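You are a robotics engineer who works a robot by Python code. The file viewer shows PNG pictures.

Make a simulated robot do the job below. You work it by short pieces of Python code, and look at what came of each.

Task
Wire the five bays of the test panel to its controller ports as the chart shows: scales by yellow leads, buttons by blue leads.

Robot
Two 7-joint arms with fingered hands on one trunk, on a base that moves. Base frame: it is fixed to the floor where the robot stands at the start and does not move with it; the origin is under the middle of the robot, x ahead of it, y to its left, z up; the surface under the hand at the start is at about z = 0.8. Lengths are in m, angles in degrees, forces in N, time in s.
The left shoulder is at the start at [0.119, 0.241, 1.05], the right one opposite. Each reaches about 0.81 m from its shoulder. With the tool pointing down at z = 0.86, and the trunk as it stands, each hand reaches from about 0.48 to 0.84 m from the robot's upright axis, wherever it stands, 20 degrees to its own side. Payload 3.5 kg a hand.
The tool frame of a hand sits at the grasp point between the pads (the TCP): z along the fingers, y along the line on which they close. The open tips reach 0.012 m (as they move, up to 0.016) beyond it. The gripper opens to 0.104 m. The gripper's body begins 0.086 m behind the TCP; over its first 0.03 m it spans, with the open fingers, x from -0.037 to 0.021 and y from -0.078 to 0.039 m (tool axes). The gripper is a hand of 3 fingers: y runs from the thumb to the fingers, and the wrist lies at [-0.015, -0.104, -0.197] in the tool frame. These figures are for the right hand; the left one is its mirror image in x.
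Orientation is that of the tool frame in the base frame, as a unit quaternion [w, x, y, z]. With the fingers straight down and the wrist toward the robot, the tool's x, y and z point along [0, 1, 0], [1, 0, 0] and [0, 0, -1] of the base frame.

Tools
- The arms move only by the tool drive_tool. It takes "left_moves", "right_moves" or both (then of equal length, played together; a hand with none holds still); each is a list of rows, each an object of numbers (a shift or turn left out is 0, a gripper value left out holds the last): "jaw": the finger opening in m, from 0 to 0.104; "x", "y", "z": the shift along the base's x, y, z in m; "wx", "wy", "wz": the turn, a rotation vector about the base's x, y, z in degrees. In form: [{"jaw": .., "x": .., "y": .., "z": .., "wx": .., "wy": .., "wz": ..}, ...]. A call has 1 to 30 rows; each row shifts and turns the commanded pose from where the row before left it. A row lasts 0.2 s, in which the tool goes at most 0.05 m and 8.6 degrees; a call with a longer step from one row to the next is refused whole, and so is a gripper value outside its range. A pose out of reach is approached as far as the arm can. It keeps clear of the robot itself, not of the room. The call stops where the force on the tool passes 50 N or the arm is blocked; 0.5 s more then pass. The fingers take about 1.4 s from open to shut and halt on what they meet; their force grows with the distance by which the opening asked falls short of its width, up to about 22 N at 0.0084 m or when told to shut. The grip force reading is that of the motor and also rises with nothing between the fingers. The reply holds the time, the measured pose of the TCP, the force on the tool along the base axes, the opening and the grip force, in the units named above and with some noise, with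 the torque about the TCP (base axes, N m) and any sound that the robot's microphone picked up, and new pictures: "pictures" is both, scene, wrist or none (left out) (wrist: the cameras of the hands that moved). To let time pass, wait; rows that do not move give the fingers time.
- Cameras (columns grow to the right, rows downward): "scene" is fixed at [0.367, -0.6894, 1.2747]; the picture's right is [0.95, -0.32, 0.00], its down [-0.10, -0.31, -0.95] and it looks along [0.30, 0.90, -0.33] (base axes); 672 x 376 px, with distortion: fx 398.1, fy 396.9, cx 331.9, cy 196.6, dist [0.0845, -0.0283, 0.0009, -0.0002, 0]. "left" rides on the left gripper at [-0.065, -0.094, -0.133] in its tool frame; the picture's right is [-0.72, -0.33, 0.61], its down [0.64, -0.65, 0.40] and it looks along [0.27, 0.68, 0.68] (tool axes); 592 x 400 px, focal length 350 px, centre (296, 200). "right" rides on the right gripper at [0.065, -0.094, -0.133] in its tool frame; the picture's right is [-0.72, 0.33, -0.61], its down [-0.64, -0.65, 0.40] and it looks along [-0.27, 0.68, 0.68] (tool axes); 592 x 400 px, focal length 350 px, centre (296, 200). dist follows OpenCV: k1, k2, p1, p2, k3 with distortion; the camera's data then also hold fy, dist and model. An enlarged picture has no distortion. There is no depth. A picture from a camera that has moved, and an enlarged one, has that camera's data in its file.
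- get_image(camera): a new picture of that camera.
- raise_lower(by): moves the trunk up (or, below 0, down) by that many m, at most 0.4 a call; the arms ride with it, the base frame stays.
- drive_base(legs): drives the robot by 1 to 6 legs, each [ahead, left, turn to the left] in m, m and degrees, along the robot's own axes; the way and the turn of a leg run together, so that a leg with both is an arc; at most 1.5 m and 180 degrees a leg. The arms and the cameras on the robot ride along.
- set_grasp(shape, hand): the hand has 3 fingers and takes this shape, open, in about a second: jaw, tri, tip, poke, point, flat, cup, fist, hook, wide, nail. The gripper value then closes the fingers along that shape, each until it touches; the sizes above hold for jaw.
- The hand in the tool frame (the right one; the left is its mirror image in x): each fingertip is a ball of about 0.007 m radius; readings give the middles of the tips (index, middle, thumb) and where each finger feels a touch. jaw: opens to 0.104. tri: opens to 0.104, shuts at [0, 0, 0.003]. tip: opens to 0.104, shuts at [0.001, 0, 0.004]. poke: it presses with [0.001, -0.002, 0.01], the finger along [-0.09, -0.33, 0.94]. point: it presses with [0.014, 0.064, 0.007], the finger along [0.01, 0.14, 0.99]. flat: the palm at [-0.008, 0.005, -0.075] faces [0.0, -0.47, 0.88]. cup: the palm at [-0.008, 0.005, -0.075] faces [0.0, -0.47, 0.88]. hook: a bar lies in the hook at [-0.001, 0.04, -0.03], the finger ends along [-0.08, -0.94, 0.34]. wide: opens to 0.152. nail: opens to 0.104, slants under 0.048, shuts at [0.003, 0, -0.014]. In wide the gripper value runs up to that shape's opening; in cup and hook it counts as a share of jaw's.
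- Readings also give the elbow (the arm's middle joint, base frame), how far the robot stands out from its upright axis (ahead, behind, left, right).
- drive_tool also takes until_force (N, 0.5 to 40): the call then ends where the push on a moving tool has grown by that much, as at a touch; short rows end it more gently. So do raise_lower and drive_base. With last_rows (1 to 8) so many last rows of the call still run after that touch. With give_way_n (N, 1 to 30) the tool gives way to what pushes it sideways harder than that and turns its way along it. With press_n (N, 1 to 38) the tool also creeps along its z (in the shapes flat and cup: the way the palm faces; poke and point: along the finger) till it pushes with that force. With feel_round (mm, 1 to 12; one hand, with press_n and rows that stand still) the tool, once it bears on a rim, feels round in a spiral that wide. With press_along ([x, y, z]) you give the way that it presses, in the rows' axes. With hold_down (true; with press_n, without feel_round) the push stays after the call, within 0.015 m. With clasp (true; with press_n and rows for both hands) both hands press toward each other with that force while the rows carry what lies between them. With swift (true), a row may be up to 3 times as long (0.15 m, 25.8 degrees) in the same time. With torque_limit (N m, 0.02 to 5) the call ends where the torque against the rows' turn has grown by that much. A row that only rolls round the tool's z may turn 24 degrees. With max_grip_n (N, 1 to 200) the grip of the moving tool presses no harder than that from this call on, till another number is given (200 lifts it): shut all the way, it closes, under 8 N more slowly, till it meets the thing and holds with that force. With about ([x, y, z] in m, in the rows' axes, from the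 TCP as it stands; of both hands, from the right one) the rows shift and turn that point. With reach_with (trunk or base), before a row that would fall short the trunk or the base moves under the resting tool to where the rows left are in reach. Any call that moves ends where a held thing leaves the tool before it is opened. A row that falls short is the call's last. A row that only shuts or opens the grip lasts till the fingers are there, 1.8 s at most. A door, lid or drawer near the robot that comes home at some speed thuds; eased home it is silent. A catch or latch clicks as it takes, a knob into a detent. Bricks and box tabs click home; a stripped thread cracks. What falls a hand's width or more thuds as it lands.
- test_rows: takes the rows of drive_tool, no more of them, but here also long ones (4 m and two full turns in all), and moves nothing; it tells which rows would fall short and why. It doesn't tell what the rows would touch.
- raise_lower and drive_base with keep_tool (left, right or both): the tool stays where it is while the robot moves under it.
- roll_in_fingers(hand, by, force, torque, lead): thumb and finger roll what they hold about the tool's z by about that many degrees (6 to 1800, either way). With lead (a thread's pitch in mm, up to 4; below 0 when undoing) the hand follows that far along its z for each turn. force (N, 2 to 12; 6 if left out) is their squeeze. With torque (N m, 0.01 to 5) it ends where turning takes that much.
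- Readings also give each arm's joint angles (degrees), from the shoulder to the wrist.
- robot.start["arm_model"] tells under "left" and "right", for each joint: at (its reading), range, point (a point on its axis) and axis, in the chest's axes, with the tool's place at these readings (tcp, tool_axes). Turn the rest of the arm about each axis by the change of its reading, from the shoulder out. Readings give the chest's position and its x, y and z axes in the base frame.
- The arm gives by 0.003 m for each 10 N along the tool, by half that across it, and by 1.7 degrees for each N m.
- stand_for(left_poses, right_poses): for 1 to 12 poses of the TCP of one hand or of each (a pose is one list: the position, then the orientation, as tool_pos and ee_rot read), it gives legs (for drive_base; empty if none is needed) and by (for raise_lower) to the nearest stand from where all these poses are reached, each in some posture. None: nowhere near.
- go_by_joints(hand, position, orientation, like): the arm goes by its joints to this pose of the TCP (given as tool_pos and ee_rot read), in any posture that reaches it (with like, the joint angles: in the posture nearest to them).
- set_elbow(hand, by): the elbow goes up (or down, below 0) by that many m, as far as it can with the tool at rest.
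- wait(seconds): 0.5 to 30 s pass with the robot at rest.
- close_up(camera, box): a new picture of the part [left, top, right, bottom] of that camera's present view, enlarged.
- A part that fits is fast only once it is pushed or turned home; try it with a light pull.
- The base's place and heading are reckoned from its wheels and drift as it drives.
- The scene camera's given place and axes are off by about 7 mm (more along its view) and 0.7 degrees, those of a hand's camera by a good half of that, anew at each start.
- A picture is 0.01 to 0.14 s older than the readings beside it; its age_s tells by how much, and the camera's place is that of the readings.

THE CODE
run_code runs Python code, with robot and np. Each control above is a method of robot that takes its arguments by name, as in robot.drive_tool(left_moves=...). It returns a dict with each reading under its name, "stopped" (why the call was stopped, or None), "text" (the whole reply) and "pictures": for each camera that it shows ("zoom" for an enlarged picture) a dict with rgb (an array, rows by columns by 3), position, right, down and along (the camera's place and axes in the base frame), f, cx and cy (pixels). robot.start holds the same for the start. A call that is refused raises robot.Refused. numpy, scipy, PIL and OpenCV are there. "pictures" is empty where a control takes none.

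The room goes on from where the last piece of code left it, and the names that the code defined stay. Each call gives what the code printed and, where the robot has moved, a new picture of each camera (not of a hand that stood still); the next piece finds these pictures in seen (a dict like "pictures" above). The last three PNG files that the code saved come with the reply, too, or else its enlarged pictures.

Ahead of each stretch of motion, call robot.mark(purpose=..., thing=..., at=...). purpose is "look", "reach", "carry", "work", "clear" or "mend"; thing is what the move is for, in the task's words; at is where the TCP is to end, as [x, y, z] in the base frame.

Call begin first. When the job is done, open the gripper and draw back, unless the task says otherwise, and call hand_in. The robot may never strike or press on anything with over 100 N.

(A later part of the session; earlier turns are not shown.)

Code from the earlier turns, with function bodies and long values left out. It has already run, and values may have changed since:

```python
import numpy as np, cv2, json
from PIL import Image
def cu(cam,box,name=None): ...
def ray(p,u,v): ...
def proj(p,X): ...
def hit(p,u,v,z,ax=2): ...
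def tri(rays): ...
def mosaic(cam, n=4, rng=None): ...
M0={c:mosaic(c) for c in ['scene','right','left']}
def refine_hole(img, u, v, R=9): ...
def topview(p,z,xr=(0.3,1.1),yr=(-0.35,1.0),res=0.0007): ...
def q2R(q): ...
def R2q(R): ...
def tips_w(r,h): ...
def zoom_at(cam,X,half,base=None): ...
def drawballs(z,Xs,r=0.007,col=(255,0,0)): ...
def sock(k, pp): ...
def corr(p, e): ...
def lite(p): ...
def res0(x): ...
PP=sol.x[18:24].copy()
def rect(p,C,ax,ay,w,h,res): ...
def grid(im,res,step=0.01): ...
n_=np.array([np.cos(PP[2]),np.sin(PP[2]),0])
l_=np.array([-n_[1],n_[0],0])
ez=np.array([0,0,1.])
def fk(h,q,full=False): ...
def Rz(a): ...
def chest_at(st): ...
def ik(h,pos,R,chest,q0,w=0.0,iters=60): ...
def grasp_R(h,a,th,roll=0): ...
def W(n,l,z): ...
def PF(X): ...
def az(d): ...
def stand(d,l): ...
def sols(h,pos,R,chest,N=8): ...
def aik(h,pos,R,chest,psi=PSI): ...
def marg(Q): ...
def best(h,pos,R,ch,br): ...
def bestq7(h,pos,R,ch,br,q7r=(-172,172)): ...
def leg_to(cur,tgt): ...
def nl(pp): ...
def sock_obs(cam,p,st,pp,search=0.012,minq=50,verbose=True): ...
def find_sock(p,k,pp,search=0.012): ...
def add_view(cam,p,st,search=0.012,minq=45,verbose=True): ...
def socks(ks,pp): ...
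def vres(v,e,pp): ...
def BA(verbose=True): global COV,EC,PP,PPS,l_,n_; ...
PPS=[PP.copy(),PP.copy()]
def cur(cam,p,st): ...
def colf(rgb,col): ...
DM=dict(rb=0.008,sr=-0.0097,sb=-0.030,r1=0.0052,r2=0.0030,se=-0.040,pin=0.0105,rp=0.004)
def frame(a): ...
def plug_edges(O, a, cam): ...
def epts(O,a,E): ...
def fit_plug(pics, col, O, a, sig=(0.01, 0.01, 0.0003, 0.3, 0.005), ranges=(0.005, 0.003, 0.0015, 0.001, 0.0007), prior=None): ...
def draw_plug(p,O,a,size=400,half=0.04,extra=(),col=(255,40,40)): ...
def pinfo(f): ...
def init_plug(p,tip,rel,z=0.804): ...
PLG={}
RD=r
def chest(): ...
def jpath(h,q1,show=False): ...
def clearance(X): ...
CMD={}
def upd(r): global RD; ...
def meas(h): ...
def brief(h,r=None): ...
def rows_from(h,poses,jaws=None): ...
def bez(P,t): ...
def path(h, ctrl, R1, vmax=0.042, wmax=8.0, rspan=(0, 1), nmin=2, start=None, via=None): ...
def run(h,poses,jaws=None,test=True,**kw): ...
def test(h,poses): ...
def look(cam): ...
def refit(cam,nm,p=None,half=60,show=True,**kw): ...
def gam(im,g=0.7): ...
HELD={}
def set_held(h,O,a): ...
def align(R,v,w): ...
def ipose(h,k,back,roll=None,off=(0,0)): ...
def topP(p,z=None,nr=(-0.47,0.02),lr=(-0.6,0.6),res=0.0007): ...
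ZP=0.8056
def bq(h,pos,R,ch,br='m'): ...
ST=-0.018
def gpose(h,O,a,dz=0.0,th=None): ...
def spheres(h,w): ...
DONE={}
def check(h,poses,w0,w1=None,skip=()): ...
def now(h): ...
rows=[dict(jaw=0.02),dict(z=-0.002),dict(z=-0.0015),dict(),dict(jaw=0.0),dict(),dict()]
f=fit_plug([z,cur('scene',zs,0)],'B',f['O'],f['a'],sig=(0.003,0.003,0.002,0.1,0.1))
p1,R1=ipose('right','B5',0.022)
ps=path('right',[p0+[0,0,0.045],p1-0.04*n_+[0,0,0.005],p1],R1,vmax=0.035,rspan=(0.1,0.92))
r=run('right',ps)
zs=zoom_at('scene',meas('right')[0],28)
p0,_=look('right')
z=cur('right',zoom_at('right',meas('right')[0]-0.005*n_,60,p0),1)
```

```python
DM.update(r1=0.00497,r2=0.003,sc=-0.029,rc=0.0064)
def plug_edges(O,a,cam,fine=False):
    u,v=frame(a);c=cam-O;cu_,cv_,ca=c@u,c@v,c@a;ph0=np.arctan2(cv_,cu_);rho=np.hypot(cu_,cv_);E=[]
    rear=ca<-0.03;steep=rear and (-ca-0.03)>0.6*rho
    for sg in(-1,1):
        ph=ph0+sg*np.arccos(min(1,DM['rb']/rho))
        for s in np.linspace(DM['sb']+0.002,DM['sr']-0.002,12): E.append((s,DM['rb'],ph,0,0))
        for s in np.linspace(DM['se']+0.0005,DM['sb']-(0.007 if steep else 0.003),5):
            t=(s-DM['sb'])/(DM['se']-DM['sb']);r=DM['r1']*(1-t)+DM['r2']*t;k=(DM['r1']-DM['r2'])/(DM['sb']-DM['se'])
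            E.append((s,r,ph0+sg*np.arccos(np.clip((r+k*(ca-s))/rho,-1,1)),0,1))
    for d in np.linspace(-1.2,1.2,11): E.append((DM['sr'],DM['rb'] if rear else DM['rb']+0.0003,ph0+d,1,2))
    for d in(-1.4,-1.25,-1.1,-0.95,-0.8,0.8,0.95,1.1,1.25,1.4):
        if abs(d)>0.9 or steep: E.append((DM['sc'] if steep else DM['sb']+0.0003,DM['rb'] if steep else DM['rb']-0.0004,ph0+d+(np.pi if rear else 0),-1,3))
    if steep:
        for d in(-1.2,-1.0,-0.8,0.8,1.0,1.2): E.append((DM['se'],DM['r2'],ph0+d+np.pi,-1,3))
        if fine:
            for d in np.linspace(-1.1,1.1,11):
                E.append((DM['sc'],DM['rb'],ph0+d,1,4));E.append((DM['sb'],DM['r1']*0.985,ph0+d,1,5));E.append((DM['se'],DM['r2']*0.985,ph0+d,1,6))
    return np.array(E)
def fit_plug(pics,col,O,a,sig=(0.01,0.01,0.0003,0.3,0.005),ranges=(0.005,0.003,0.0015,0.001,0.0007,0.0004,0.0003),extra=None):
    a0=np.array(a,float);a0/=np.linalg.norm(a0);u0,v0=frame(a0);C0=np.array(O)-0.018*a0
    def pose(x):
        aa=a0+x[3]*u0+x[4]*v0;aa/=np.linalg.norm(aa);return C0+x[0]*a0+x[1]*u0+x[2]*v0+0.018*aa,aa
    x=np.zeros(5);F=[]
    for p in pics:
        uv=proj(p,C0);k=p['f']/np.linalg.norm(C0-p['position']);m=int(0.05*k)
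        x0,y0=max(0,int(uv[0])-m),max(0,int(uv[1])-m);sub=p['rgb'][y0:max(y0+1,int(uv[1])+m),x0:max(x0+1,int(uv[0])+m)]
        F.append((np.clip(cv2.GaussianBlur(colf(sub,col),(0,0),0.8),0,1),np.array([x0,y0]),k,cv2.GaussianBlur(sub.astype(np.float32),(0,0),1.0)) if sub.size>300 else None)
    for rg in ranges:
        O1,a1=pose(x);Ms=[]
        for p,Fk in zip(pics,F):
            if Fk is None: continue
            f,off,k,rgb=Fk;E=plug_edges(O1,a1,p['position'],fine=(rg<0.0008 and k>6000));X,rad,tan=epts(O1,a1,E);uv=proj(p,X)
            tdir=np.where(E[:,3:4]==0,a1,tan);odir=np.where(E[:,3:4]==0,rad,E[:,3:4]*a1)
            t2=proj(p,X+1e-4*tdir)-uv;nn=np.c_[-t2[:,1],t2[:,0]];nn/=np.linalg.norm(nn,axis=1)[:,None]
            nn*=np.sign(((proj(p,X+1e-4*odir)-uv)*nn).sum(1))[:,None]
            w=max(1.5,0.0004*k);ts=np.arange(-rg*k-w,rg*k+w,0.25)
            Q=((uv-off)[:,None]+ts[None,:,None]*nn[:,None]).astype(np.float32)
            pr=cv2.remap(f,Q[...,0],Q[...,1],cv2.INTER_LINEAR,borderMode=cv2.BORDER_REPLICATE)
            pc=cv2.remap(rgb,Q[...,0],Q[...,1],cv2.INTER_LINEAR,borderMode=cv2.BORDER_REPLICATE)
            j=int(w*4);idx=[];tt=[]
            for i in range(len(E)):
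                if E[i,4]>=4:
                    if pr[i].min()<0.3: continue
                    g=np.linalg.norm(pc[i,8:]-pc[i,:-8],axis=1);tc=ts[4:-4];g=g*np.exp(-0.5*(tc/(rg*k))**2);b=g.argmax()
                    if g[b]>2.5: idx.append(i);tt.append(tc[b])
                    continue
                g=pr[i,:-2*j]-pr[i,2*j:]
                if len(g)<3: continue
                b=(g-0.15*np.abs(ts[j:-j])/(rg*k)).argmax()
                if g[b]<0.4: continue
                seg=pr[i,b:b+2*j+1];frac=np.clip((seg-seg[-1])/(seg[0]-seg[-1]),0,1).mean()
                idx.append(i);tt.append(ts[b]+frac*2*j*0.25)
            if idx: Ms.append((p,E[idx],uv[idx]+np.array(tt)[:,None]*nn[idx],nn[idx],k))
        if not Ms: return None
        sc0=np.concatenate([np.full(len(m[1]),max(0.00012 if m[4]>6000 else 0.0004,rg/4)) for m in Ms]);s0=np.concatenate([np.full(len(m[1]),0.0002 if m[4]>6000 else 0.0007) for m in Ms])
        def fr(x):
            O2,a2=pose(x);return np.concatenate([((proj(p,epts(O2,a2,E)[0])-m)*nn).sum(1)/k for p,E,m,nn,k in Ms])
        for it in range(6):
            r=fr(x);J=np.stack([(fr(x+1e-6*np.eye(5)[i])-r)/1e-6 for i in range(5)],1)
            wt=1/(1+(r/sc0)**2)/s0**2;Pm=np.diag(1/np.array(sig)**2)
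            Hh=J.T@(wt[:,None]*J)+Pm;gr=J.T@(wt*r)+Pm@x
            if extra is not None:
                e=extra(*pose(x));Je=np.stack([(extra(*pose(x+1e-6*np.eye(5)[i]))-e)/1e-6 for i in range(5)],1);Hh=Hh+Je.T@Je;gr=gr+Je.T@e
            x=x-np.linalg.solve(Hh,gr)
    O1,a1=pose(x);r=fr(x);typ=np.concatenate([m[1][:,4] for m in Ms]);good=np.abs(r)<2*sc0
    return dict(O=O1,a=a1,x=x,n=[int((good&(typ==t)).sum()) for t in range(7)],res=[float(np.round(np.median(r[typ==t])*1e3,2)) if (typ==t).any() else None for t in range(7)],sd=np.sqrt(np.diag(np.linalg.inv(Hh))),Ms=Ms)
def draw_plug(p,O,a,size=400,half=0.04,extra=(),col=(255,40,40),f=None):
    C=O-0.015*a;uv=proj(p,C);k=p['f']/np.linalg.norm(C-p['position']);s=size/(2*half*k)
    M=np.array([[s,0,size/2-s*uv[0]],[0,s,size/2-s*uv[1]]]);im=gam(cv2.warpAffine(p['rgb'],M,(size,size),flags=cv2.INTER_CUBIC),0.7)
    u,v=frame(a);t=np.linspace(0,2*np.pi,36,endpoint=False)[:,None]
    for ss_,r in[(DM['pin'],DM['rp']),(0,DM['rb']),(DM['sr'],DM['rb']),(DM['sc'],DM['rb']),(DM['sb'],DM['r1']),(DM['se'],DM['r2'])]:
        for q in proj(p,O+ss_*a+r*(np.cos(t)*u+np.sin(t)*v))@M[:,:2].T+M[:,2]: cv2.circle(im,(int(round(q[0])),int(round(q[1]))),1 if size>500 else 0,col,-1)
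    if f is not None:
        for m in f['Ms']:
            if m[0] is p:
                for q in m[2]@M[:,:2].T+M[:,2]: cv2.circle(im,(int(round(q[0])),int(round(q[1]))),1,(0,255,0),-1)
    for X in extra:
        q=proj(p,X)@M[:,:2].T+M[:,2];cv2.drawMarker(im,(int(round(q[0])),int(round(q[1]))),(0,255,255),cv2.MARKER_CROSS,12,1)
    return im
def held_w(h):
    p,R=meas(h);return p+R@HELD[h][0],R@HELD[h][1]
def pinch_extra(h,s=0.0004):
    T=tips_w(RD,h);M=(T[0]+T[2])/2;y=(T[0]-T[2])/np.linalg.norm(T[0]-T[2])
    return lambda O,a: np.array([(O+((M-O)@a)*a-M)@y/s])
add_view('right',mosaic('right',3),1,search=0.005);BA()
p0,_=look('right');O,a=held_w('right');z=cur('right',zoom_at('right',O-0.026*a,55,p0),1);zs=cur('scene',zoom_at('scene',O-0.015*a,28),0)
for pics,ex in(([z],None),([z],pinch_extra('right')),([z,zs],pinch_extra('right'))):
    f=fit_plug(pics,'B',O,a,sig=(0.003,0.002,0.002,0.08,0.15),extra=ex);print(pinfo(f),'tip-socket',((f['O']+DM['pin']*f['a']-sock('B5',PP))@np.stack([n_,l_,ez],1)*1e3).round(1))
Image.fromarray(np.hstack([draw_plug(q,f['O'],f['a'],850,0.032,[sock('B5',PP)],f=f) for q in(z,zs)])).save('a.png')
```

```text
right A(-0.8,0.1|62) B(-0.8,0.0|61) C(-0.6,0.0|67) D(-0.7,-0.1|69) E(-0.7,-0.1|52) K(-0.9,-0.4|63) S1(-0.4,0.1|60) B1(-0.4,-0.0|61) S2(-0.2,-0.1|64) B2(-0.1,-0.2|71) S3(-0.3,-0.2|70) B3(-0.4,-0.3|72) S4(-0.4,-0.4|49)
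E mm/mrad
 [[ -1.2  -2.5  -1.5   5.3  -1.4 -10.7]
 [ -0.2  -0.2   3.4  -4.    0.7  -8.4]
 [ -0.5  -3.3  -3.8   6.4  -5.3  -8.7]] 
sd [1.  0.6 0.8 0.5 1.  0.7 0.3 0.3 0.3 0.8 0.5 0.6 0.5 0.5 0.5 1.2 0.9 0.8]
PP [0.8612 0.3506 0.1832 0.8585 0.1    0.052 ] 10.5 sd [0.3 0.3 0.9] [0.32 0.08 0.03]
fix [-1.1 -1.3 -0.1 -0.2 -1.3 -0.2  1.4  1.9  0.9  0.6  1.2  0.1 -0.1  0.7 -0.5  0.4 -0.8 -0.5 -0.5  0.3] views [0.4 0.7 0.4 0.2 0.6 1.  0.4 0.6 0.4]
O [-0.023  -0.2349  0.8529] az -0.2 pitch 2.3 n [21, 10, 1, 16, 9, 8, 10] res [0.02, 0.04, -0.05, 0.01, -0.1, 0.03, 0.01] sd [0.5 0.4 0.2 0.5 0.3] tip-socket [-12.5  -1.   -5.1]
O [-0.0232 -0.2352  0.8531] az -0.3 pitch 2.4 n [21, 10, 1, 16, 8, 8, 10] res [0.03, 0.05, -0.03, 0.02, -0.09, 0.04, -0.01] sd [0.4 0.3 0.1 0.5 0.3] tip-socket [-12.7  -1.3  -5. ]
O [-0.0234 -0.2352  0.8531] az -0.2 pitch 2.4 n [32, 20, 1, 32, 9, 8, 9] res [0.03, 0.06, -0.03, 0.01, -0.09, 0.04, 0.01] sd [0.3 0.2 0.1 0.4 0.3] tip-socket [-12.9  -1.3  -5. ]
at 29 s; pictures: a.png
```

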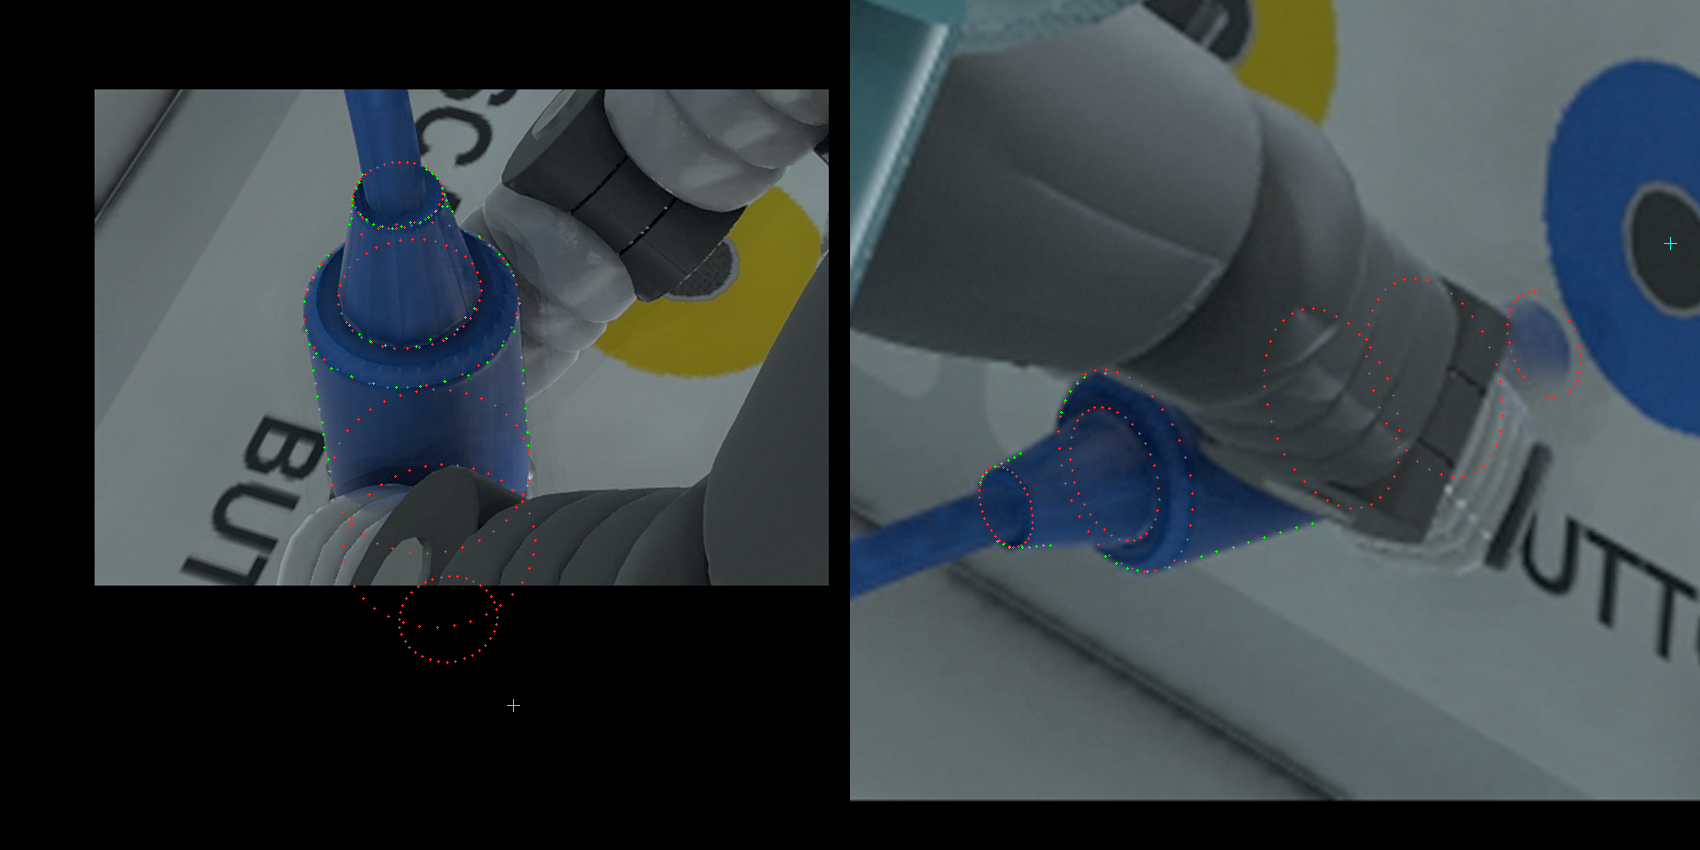

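```python
set_held('right',f['O'],f['a']);print(HELD)
def NLZ(): return np.stack([n_,l_,ez],1)
def tiperr(h,k):
    O,a=held_w(h);return ((O+DM['pin']*a-sock(k,PP))@NLZ()*1e3).round(1),np.degrees([a@l_,a[2]]).round(1)
p1,R1=ipose('right','B5',DM['pin']+0.004)
ps=path('right',[p1-0.004*n_,p1],R1,vmax=0.005,wmax=1.5,nmin=3);r=run('right',ps);print(len(ps),tiperr('right','B5'),r['right_fingertips'])
def inhand(h,k,col,scene=True,name='a.png',sig=(0.003,0.002,0.002,0.08,0.15)):
    p0,_=look(h);O,a=held_w(h);z=cur(h,zoom_at(h,O-0.026*a,55,p0),len(PPS)-1)
    f=fit_plug([z],col,O,a,sig=sig,extra=pinch_extra(h));set_held(h,f['O'],f['a'])
    T=tips_w(RD,h);M=(T[0]+T[2])/2;d=M-f['O'];up=frame(f['a'])[1]
    print('n',f['n'],'res',f['res'],'sd',(f['sd']*[1e3,1e3,1e3,57,57]).round(1),'\n  tip-socket',tiperr(h,k),'pinch s %.1f over %.1f'%(d@f['a']*1e3,d@up*1e3))
    ims=[draw_plug(z,f['O'],f['a'],700,0.032,[sock(k,PP)],f=f)]
    if scene: ims.append(draw_plug(cur('scene',zoom_at('scene',O-0.015*a,28),0),f['O'],f['a'],700,0.032,[sock(k,PP)]))
    Image.fromarray(np.hstack(ims)).save(name);return f
f=inhand('right','B5','B')
```

```text
{'right': (array([-0.0073,  0.0005,  0.0161]), array([-0.6915, -0.0127,  0.7222]))}
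t 30.2 stopped None | PF [-0.0307 -0.2351  0.8645] F [-0.1 -0.9 -0.1] w 0.0118 g 2.9 q [136, 34, -148, 88, 35, 13, 18] err [ 0.5 -0.4  0.2] 0.6
   > right_touch: [[0.0012, 0.0077, 0.0044], -, [-0.0005, -0.0056, 0.0032]]
   > right joints allow a turn about the tool's z of: [280.0, 0.0]
5 (array([-3.4, -0.5,  0.4]), array([-0.2,  0.5])) [[0.0008, 0.0142, 0.0044], [-0.0083, -0.0027, -0.0549], [0.0, -0.0127, 0.0035]]
n [23, 10, 1, 15, 10, 8, 10] res [0.02, 0.05, -0.04, -0.0, -0.07, 0.03, 0.04] sd [0.4 0.3 0.1 0.5 0.3] 
  tip-socket (array([-2.6, -0.6, -0.2]), array([-0.1,  1.1])) pinch s -14.9 over 3.7
at 30 s; pictures: scene, right, a.png
```

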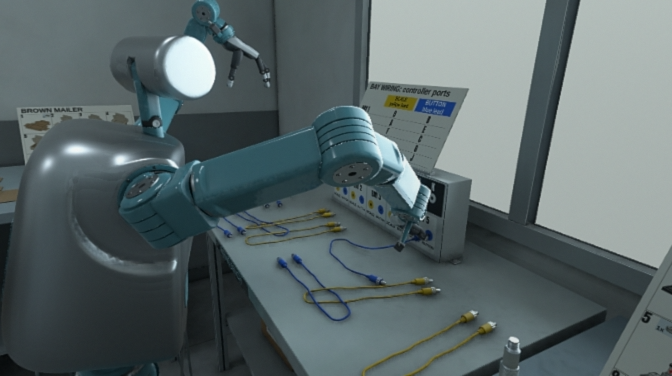

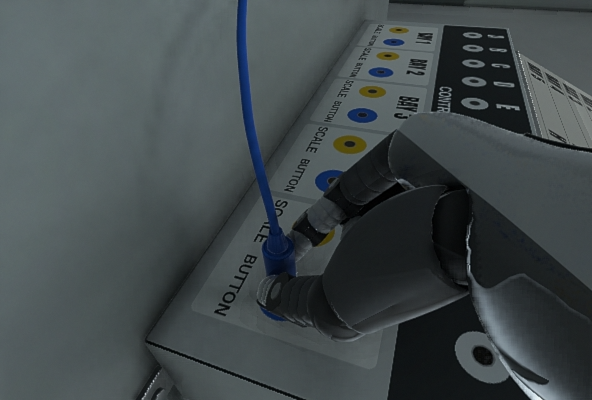

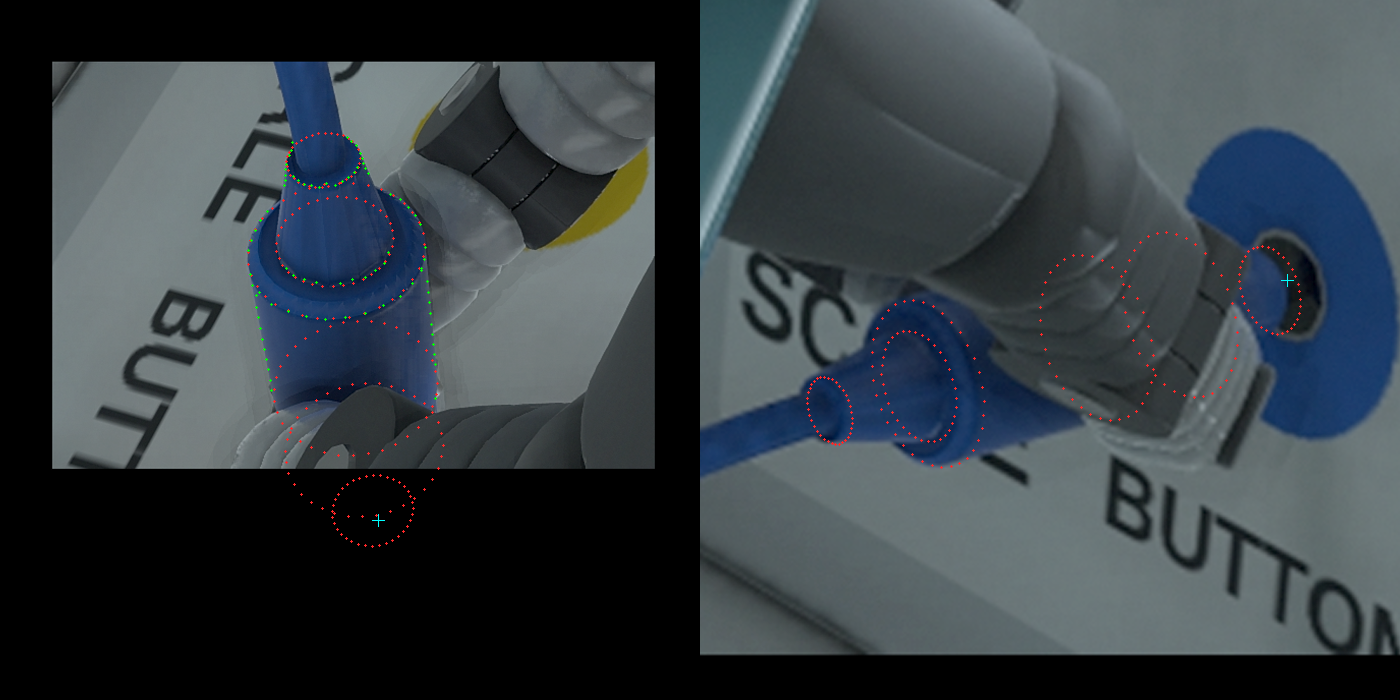

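```python
robot.mark(purpose='work',thing='blue lead plug into bay 5 button socket',at=ipose('right','B5',0)[0].tolist())
def vrow(v,**k): return dict(x=float(v[0]),y=float(v[1]),z=float(v[2]),**k)
rows=[vrow(0.0012*n_+0.0005*l_+0.0002*ez)]+[vrow(0.0017*n_) for i in range(7)]
r=upd(robot.drive_tool(right_moves=rows,until_force=3.5));CMD.pop('right',None);brief('right');print(tiperr('right','B5'),r['right_fingertips'])
f=inhand('right','B5','B')
```

```text
t 32.4 stopped stopped in row 8 (right hand): the force on the tool changed by as much as was asked; the commanded pose now lies on the row's line, as far along as the tool got | PF [-0.0239 -0.2341  0.8652] F [-0.3  0.2 -0.6] w 0.0102 g 6.5 q [135, 32, -148, 86, 34, 14, 20] 
   > right_touch: [[0.0001, 0.0072, 0.0037], -, [0.0, -0.0071, 0.0037]]
   > right joints allow a turn about the tool's z of: [280.0, 0.0]
   > stopped in row 8 (right hand): the force on the tool changed by as much as was asked; the commanded pose now lies on the row's line, as far along as the tool got
(array([4.1, 0.3, 0.5]), array([-0.1,  1.1])) [[0.0014, 0.0118, 0.004], [-0.0078, -0.0028, -0.0579], [0.0, -0.0127, 0.0035]]
n [16, 10, 0, 16, 10, 10, 10] res [0.02, 0.07, None, 0.0, -0.01, 0.02, 0.02] sd [0.4 0.3 0.2 0.5 0.3] 
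  tip-socket (array([ 4.5, -0.4, -0.6]), array([ 0.5, -1.3])) pinch s -15.8 over 3.7
at 32 s; pictures: scene, right, a.png
```

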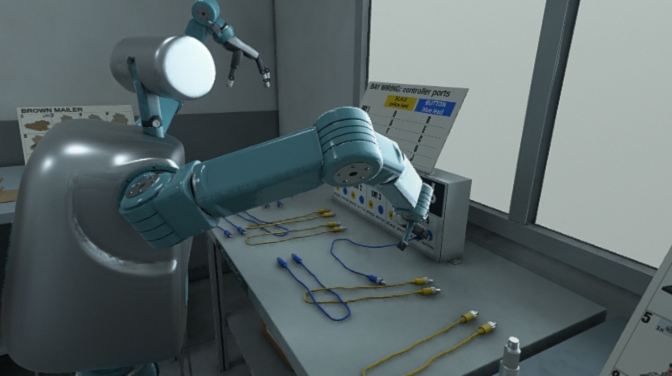

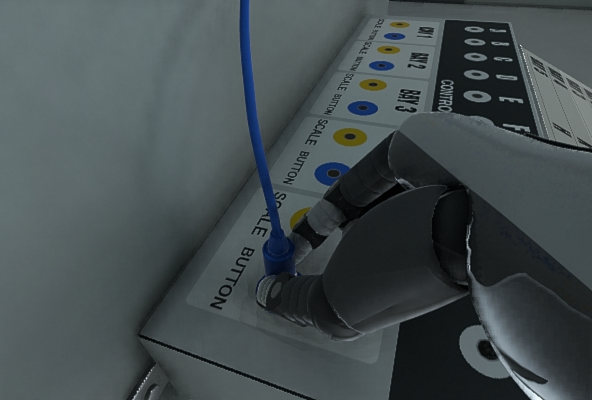

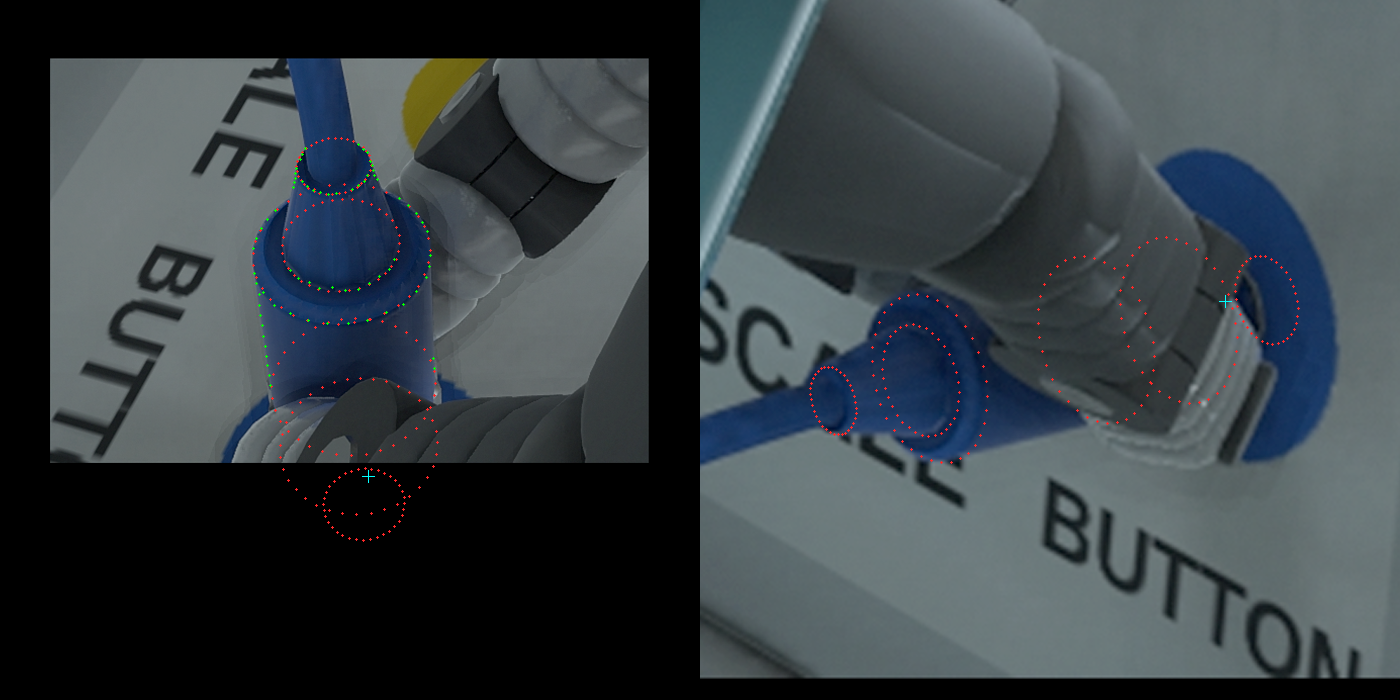

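```python
r=upd(robot.drive_tool(right_moves=[dict(jaw=0.0)]+[dict()]*6,max_grip_n=18,press_n=12,press_along=n_.tolist()));brief('right');print(tiperr('right','B5'),r['right_fingertips']);print([ (k,v) for k,v in r.items() if not k.startswith(('left','right','pictures','text','chest'))])
f=inhand('right','B5','B')
```

```text
t 34.3 stopped None | PF [-0.0133 -0.2347  0.8648] F [-5.3 -0.   1.5] w 0.0111 g 18.0 q [134, 31, -148, 82, 32, 17, 22] 
   > right_touch: [[0.0068, 0.0079, 0.0039], -, [0.0019, -0.0067, 0.0028]]
   > right joints allow a turn about the tool's z of: [280.0, -240.0]
(array([15. , -0.8, -1.2]), array([ 0.9, -1.7])) [[0.0066, 0.0126, 0.0036], [-0.008, -0.0018, -0.0592], [0.0019, -0.0113, 0.0021]]
[('stopped', None), ('clock', 34.3), ('trunk travel left (down, up)', [-0.151, 0.603]), ('robot x, y, heading', [0.1502, 0.1769, 9.9]), ('stands out', [0.733, 0.24, 0.562, 0.457])]
n [14, 10, 0, 16, 9, 9, 11] res [0.01, 0.09, None, -0.01, -0.04, 0.03, 0.01] sd [0.4 0.3 0.2 0.4 0.3] 
  tip-socket (array([9.2, 0.3, 1.2]), array([1.3, 2.8])) pinch s -12.9 over 1.2
at 34 s; pictures: scene, right, a.png
```

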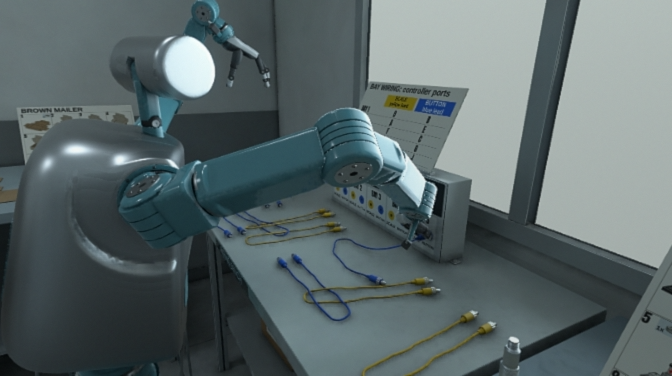

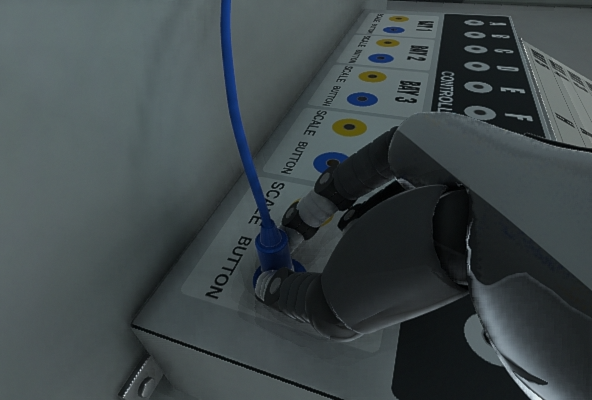

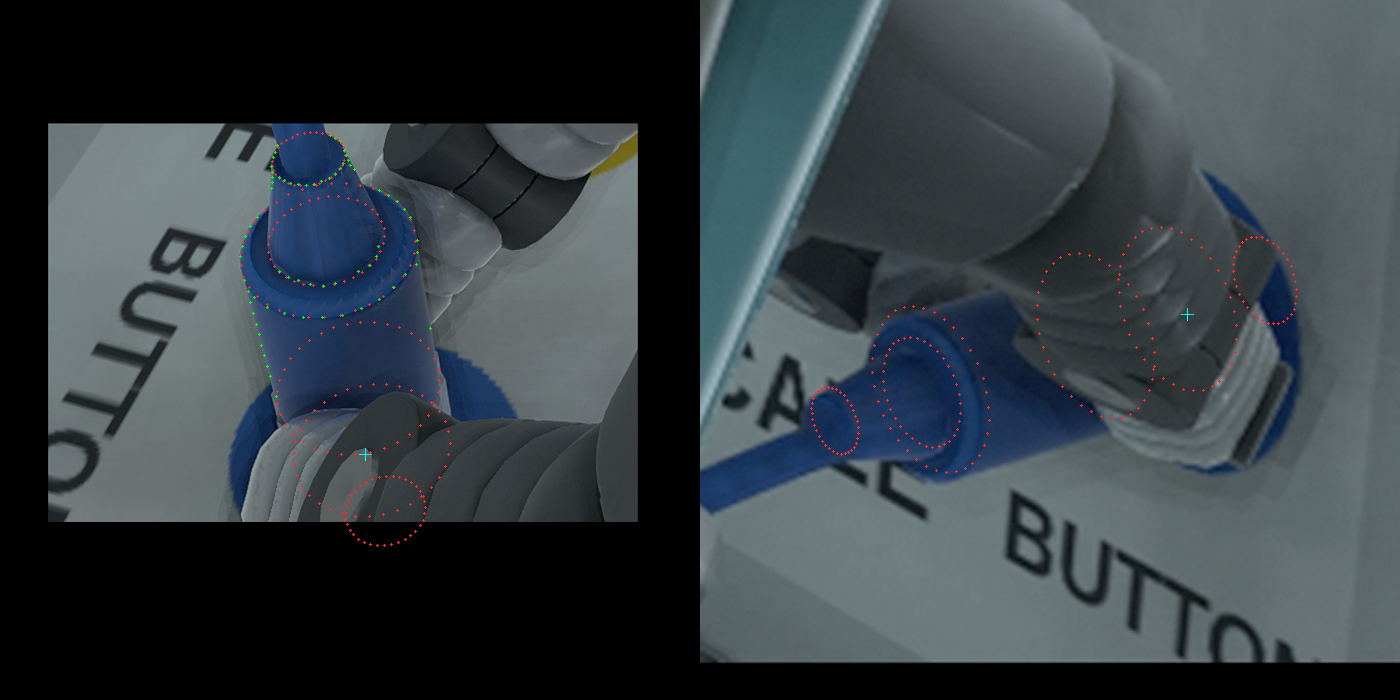

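```python
r=upd(robot.drive_tool(right_moves=[dict()]*5,press_n=12,press_along=n_.tolist()));brief('right');print(tiperr('right','B5'),r['right_fingertips']);print(r['text'][-400:])
f=inhand('right','B5','B')
```

```text
t 35.6 stopped None | PF [-0.0117 -0.2331  0.8645] F [-10.1   1.6  -0.3] w 0.0119 g 17.7 q [133, 30, -148, 81, 32, 17, 23] 
   > right_touch: [[0.0019, 0.008, 0.0036], -, [0.0019, -0.0068, 0.0022]]
   > right joints allow a turn about the tool's z of: [280.0, -240.0]
   > heard: snap
(array([10.8,  1.9,  0.9]), array([1.3, 2.8])) [[0.001, 0.0127, 0.0029], [-0.008, -0.0018, -0.0592], [0.0026, -0.0123, 0.0019]]
.2, 31.8, 17.4, 22.7]
right_elbow: [0.5769, -0.1334, 1.1514]
right joints allow a turn about the tool's z of: [280.0, -240.0]
trunk travel left (down, up): [-0.151, 0.603]
robot x, y, heading: [0.1501, 0.1769, 9.9]
stands out: [0.734, 0.24, 0.562, 0.454]
chest position: [0.2463, 0.1937, 1.0588]
chest axes: [[0.9472, 0.1638, -0.2755], [-0.1704, 0.9854, -0.0001], [0.2715, 0.047, 0.9613]]
heard: snap
n [17, 10, 1, 16, 10, 9, 10] res [0.02, 0.07, 0.12, 0.01, 0.01, 0.01, 0.03] sd [0.4 0.3 0.2 0.5 0.3] 
  tip-socket (array([ 9.4, -0.5,  0.8]), array([-5. ,  0.6])) pinch s -10.2 over 2.5
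at 36 s; pictures: scene, a.png
```

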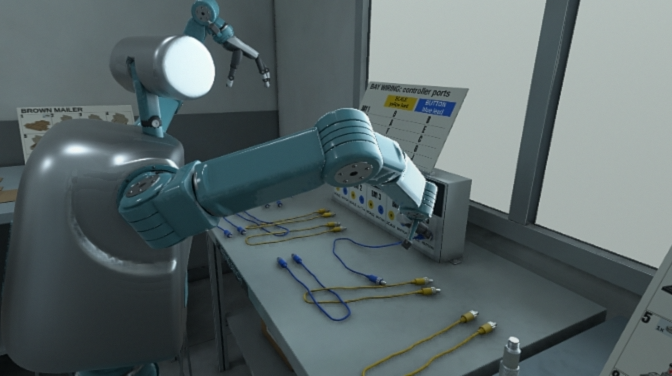

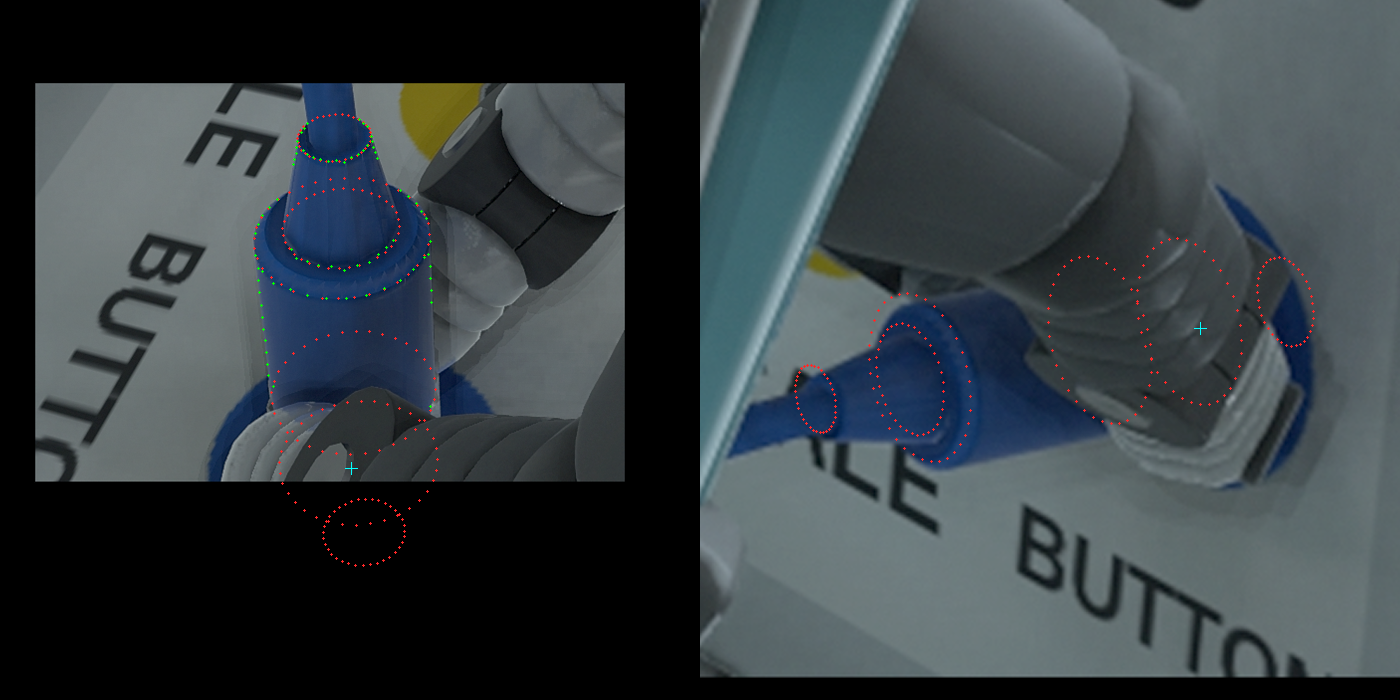

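```python
r=upd(robot.drive_tool(right_moves=[dict()]*6,press_n=3,press_along=(-n_).tolist()));brief('right');print(tiperr('right','B5'),r['right_fingertips'])
f=inhand('right','B5','B')
```

```text
t 37.0 stopped None | PF [-0.0158 -0.234   0.8639] F [ 5.   1.5 -1.8] w 0.0109 g 18.3 q [134, 31, -147, 83, 32, 16, 22] 
   > right_touch: [[0.0007, 0.0077, 0.0039], -, [0.0001, -0.0071, 0.0036]]
   > right joints allow a turn about the tool's z of: [280.0, 0.0]
(array([ 5.3, -1.5,  0.2]), array([-5.2,  0.7])) [[0.001, 0.0127, 0.0029], [-0.008, -0.0018, -0.0592], [0.0, -0.0122, 0.0032]]
n [11, 4, 0, 11, 8, 10, 8] res [-0.03, 0.35, None, 0.03, 0.1, -0.08, 0.03] sd [0.4 0.3 0.2 0.6 0.4] 
  tip-socket (array([11.5, -3. ,  2.7]), array([-6.8,  4.7])) pinch s -15.1 over 2.3
at 37 s; pictures: scene, a.png
```

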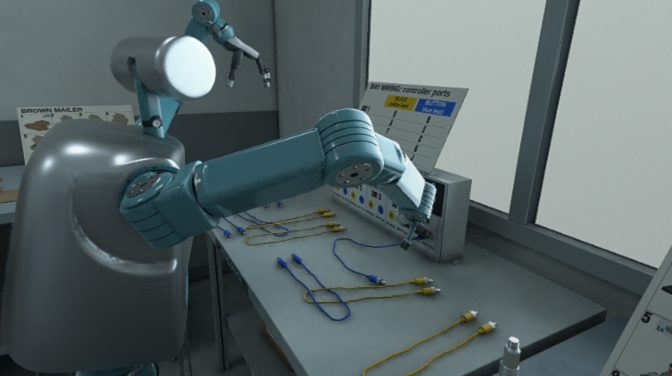

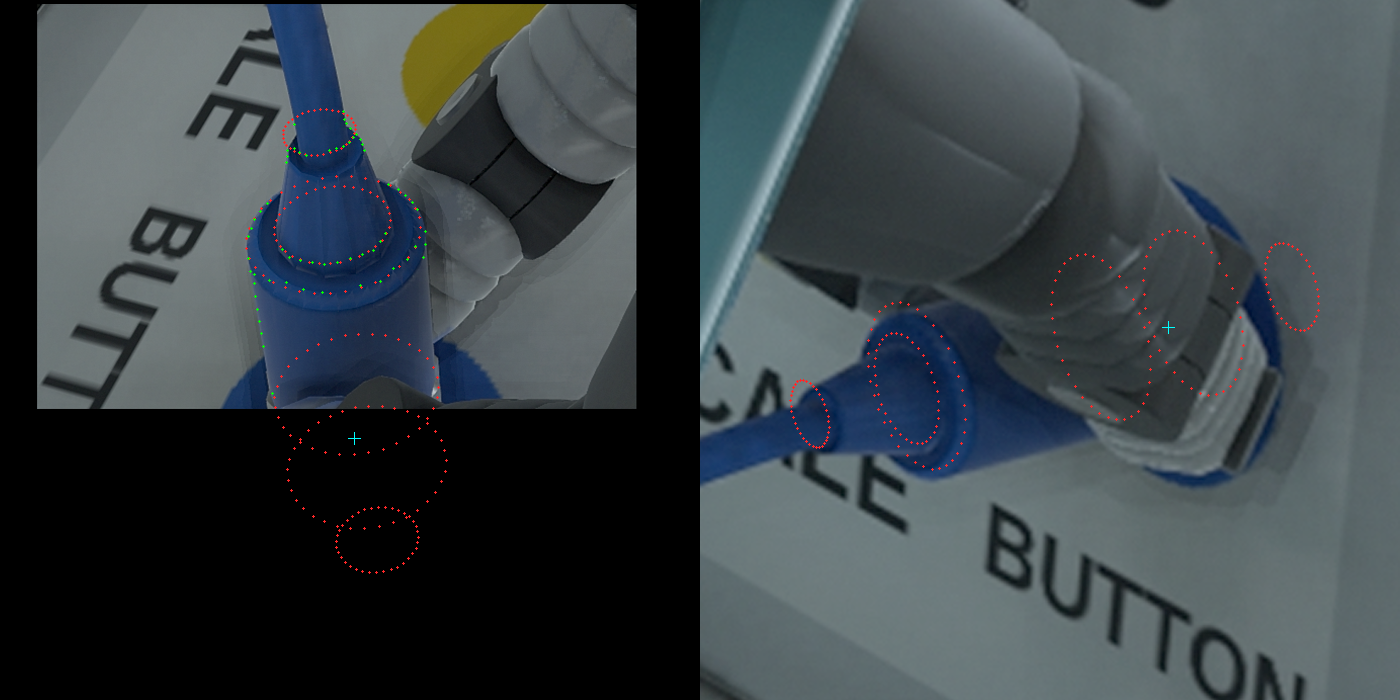

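```python
ST=-0.021;ZG=0.8100;OPEN=0.026
def release_rows(h): return [dict(jaw=OPEN)]
def go_next(h,nm,thing,mid=None,hover=0.04,dry=False,release=True,lift=0.05,via=None,rspan=(0.15,0.95),th=None):
    f=PLG[nm];p1,R1=gpose(h,f['O'],f['a'],hover,th);p0,Ra=now(h)
    c=[p0-0.035*n_+[0,0,lift]]+(list(mid) if mid is not None else [])+[p1+[0,0,0.04],p1]
    ps=path(h,c,R1,rspan=rspan,via=via);print(len(ps),check(h,ps[2:],OPEN),test(h,ps).split('\n')[0])
    if dry: return ps
    if release:
        robot.mark(purpose='clear',thing='plug just seated',at=ps[2][0].tolist())
        r=upd(robot.drive_tool(**{h+'_moves':[dict(jaw=OPEN)]}));print('opened',r[h+'_grip_width'],r['stopped'],r.get(h+'_touch'))
        ps=path(h,c,R1,rspan=rspan,via=via)
    robot.mark(purpose='reach',thing=thing,at=gpose(h,f['O'],f['a'])[0].tolist())
    return run(h,ps,[OPEN]*len(ps) if not release else None)
DONE['B5']='Ba1'
Ms=mosaic('scene',4,(200,180,520,376));Cs=cur('scene',Ms,0)
O=PLG['Bb1']['O'].copy();O[2]=ZP;f=fit_plug([Cs,cur('right',M0['right'],0)],'B',O,PLG['Bb1']['a']);print(pinfo(f));PLG['Bb1']=f
ps=go_next('right','Bb1','',dry=True)
```

```text
O [-0.3098 -0.0868  0.8053] az 90.6 pitch 0.1 n [48, 20, 22, 24, 0, 0, 0] res [0.03, 0.04, -0.01, 0.05, None, None, None] sd [0.1 0.1 0.2 0.5 0.3]
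16 min clear panel/table/body-table/plugs [69. 41. 69. 24.] every row is in reach
at 37 s; pictures: scene, 218_zoom.png, 219_zoom.png, 220_zoom.png
```

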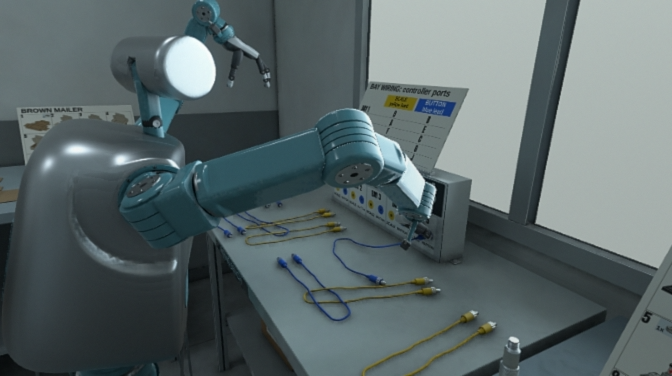

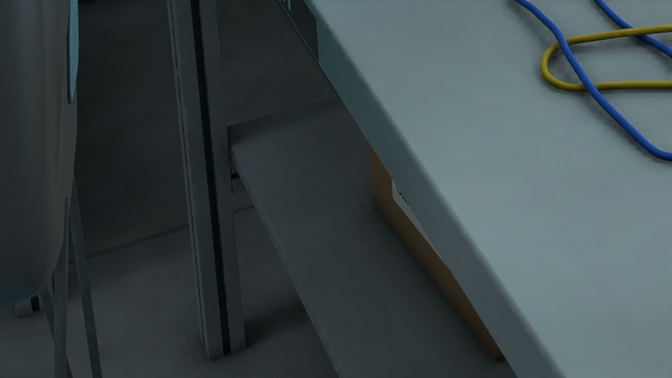

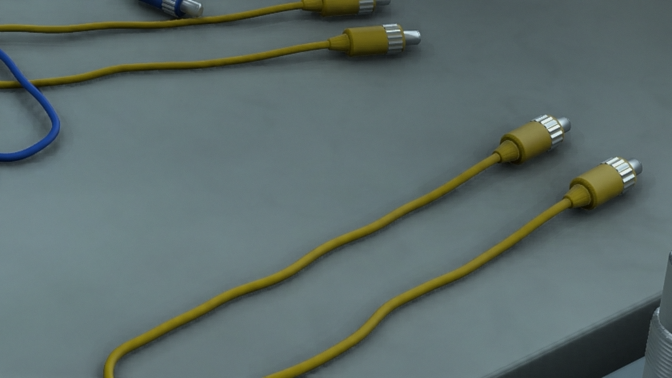

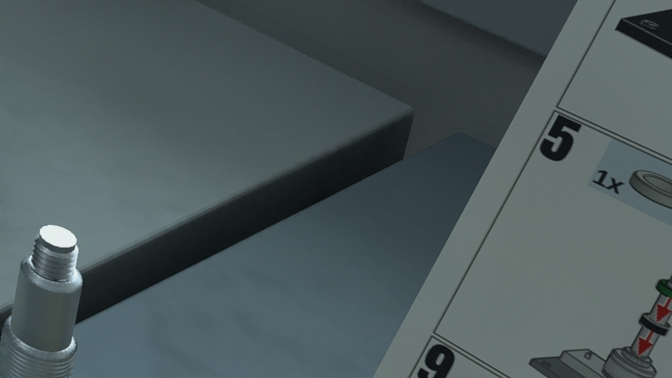

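```python
r=go_next('right','Bb1','blue lead for bay 4 button')
im=refit('right','Bb1');Image.fromarray(im).save('a.png')
def seated(k,col,cam='scene',show=False):
    st=0 if cam=='scene' else len(PPS)-1
    z=cur(cam,zoom_at(cam,sock(k,PP)-0.015*n_,30 if cam=='scene' else 50,None if cam=='scene' else look(cam)[0]),st)
    f=fit_plug([z],col,sock(k,PP),n_,sig=(0.005,0.0003,0.0003,0.02,0.02),ranges=(0.003,0.0015,0.001))
    print(k,'front to socket',((f['O']-sock(k,PP))@NLZ()*1e3).round(1),f['n']);return draw_plug(z,f['O'],f['a'],700,0.04)
Image.fromarray(seated('B5','B')).save('b.png')
```

```text
16 min clear panel/table/body-table/plugs [69. 41. 69. 24.] every row is in reach
opened 0.0281 None None
t 42.4 stopped None | PF [-0.3116 -0.1073  0.8507] F [0.  0.  0.2] w 0.0282 g 0.1 q [121, 37, -123, 100, -16, 68, 10] err [-2.   0.5  0.7] 0.3
   > right joints allow a turn about the tool's z of: [130.0, -130.0]
Bb1 O [-0.311  -0.0853  0.8057] az 90.4 pitch 0.2 n [14, 9, 10, 16, 11, 11, 11] res [0.01, 0.08, -0.01, -0.0, -0.13, 0.03, 0.06] sd [0.4 0.2 0.2 0.3 0.2] moved [ 1.5 -1.2  0.1  0.1  0.1]
B5 front to socket [-0.5 -0.1 -0.3] [24, 10, 11, 16, 0, 0, 0]
at 42 s; pictures: scene, right, a.png, b.png
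```

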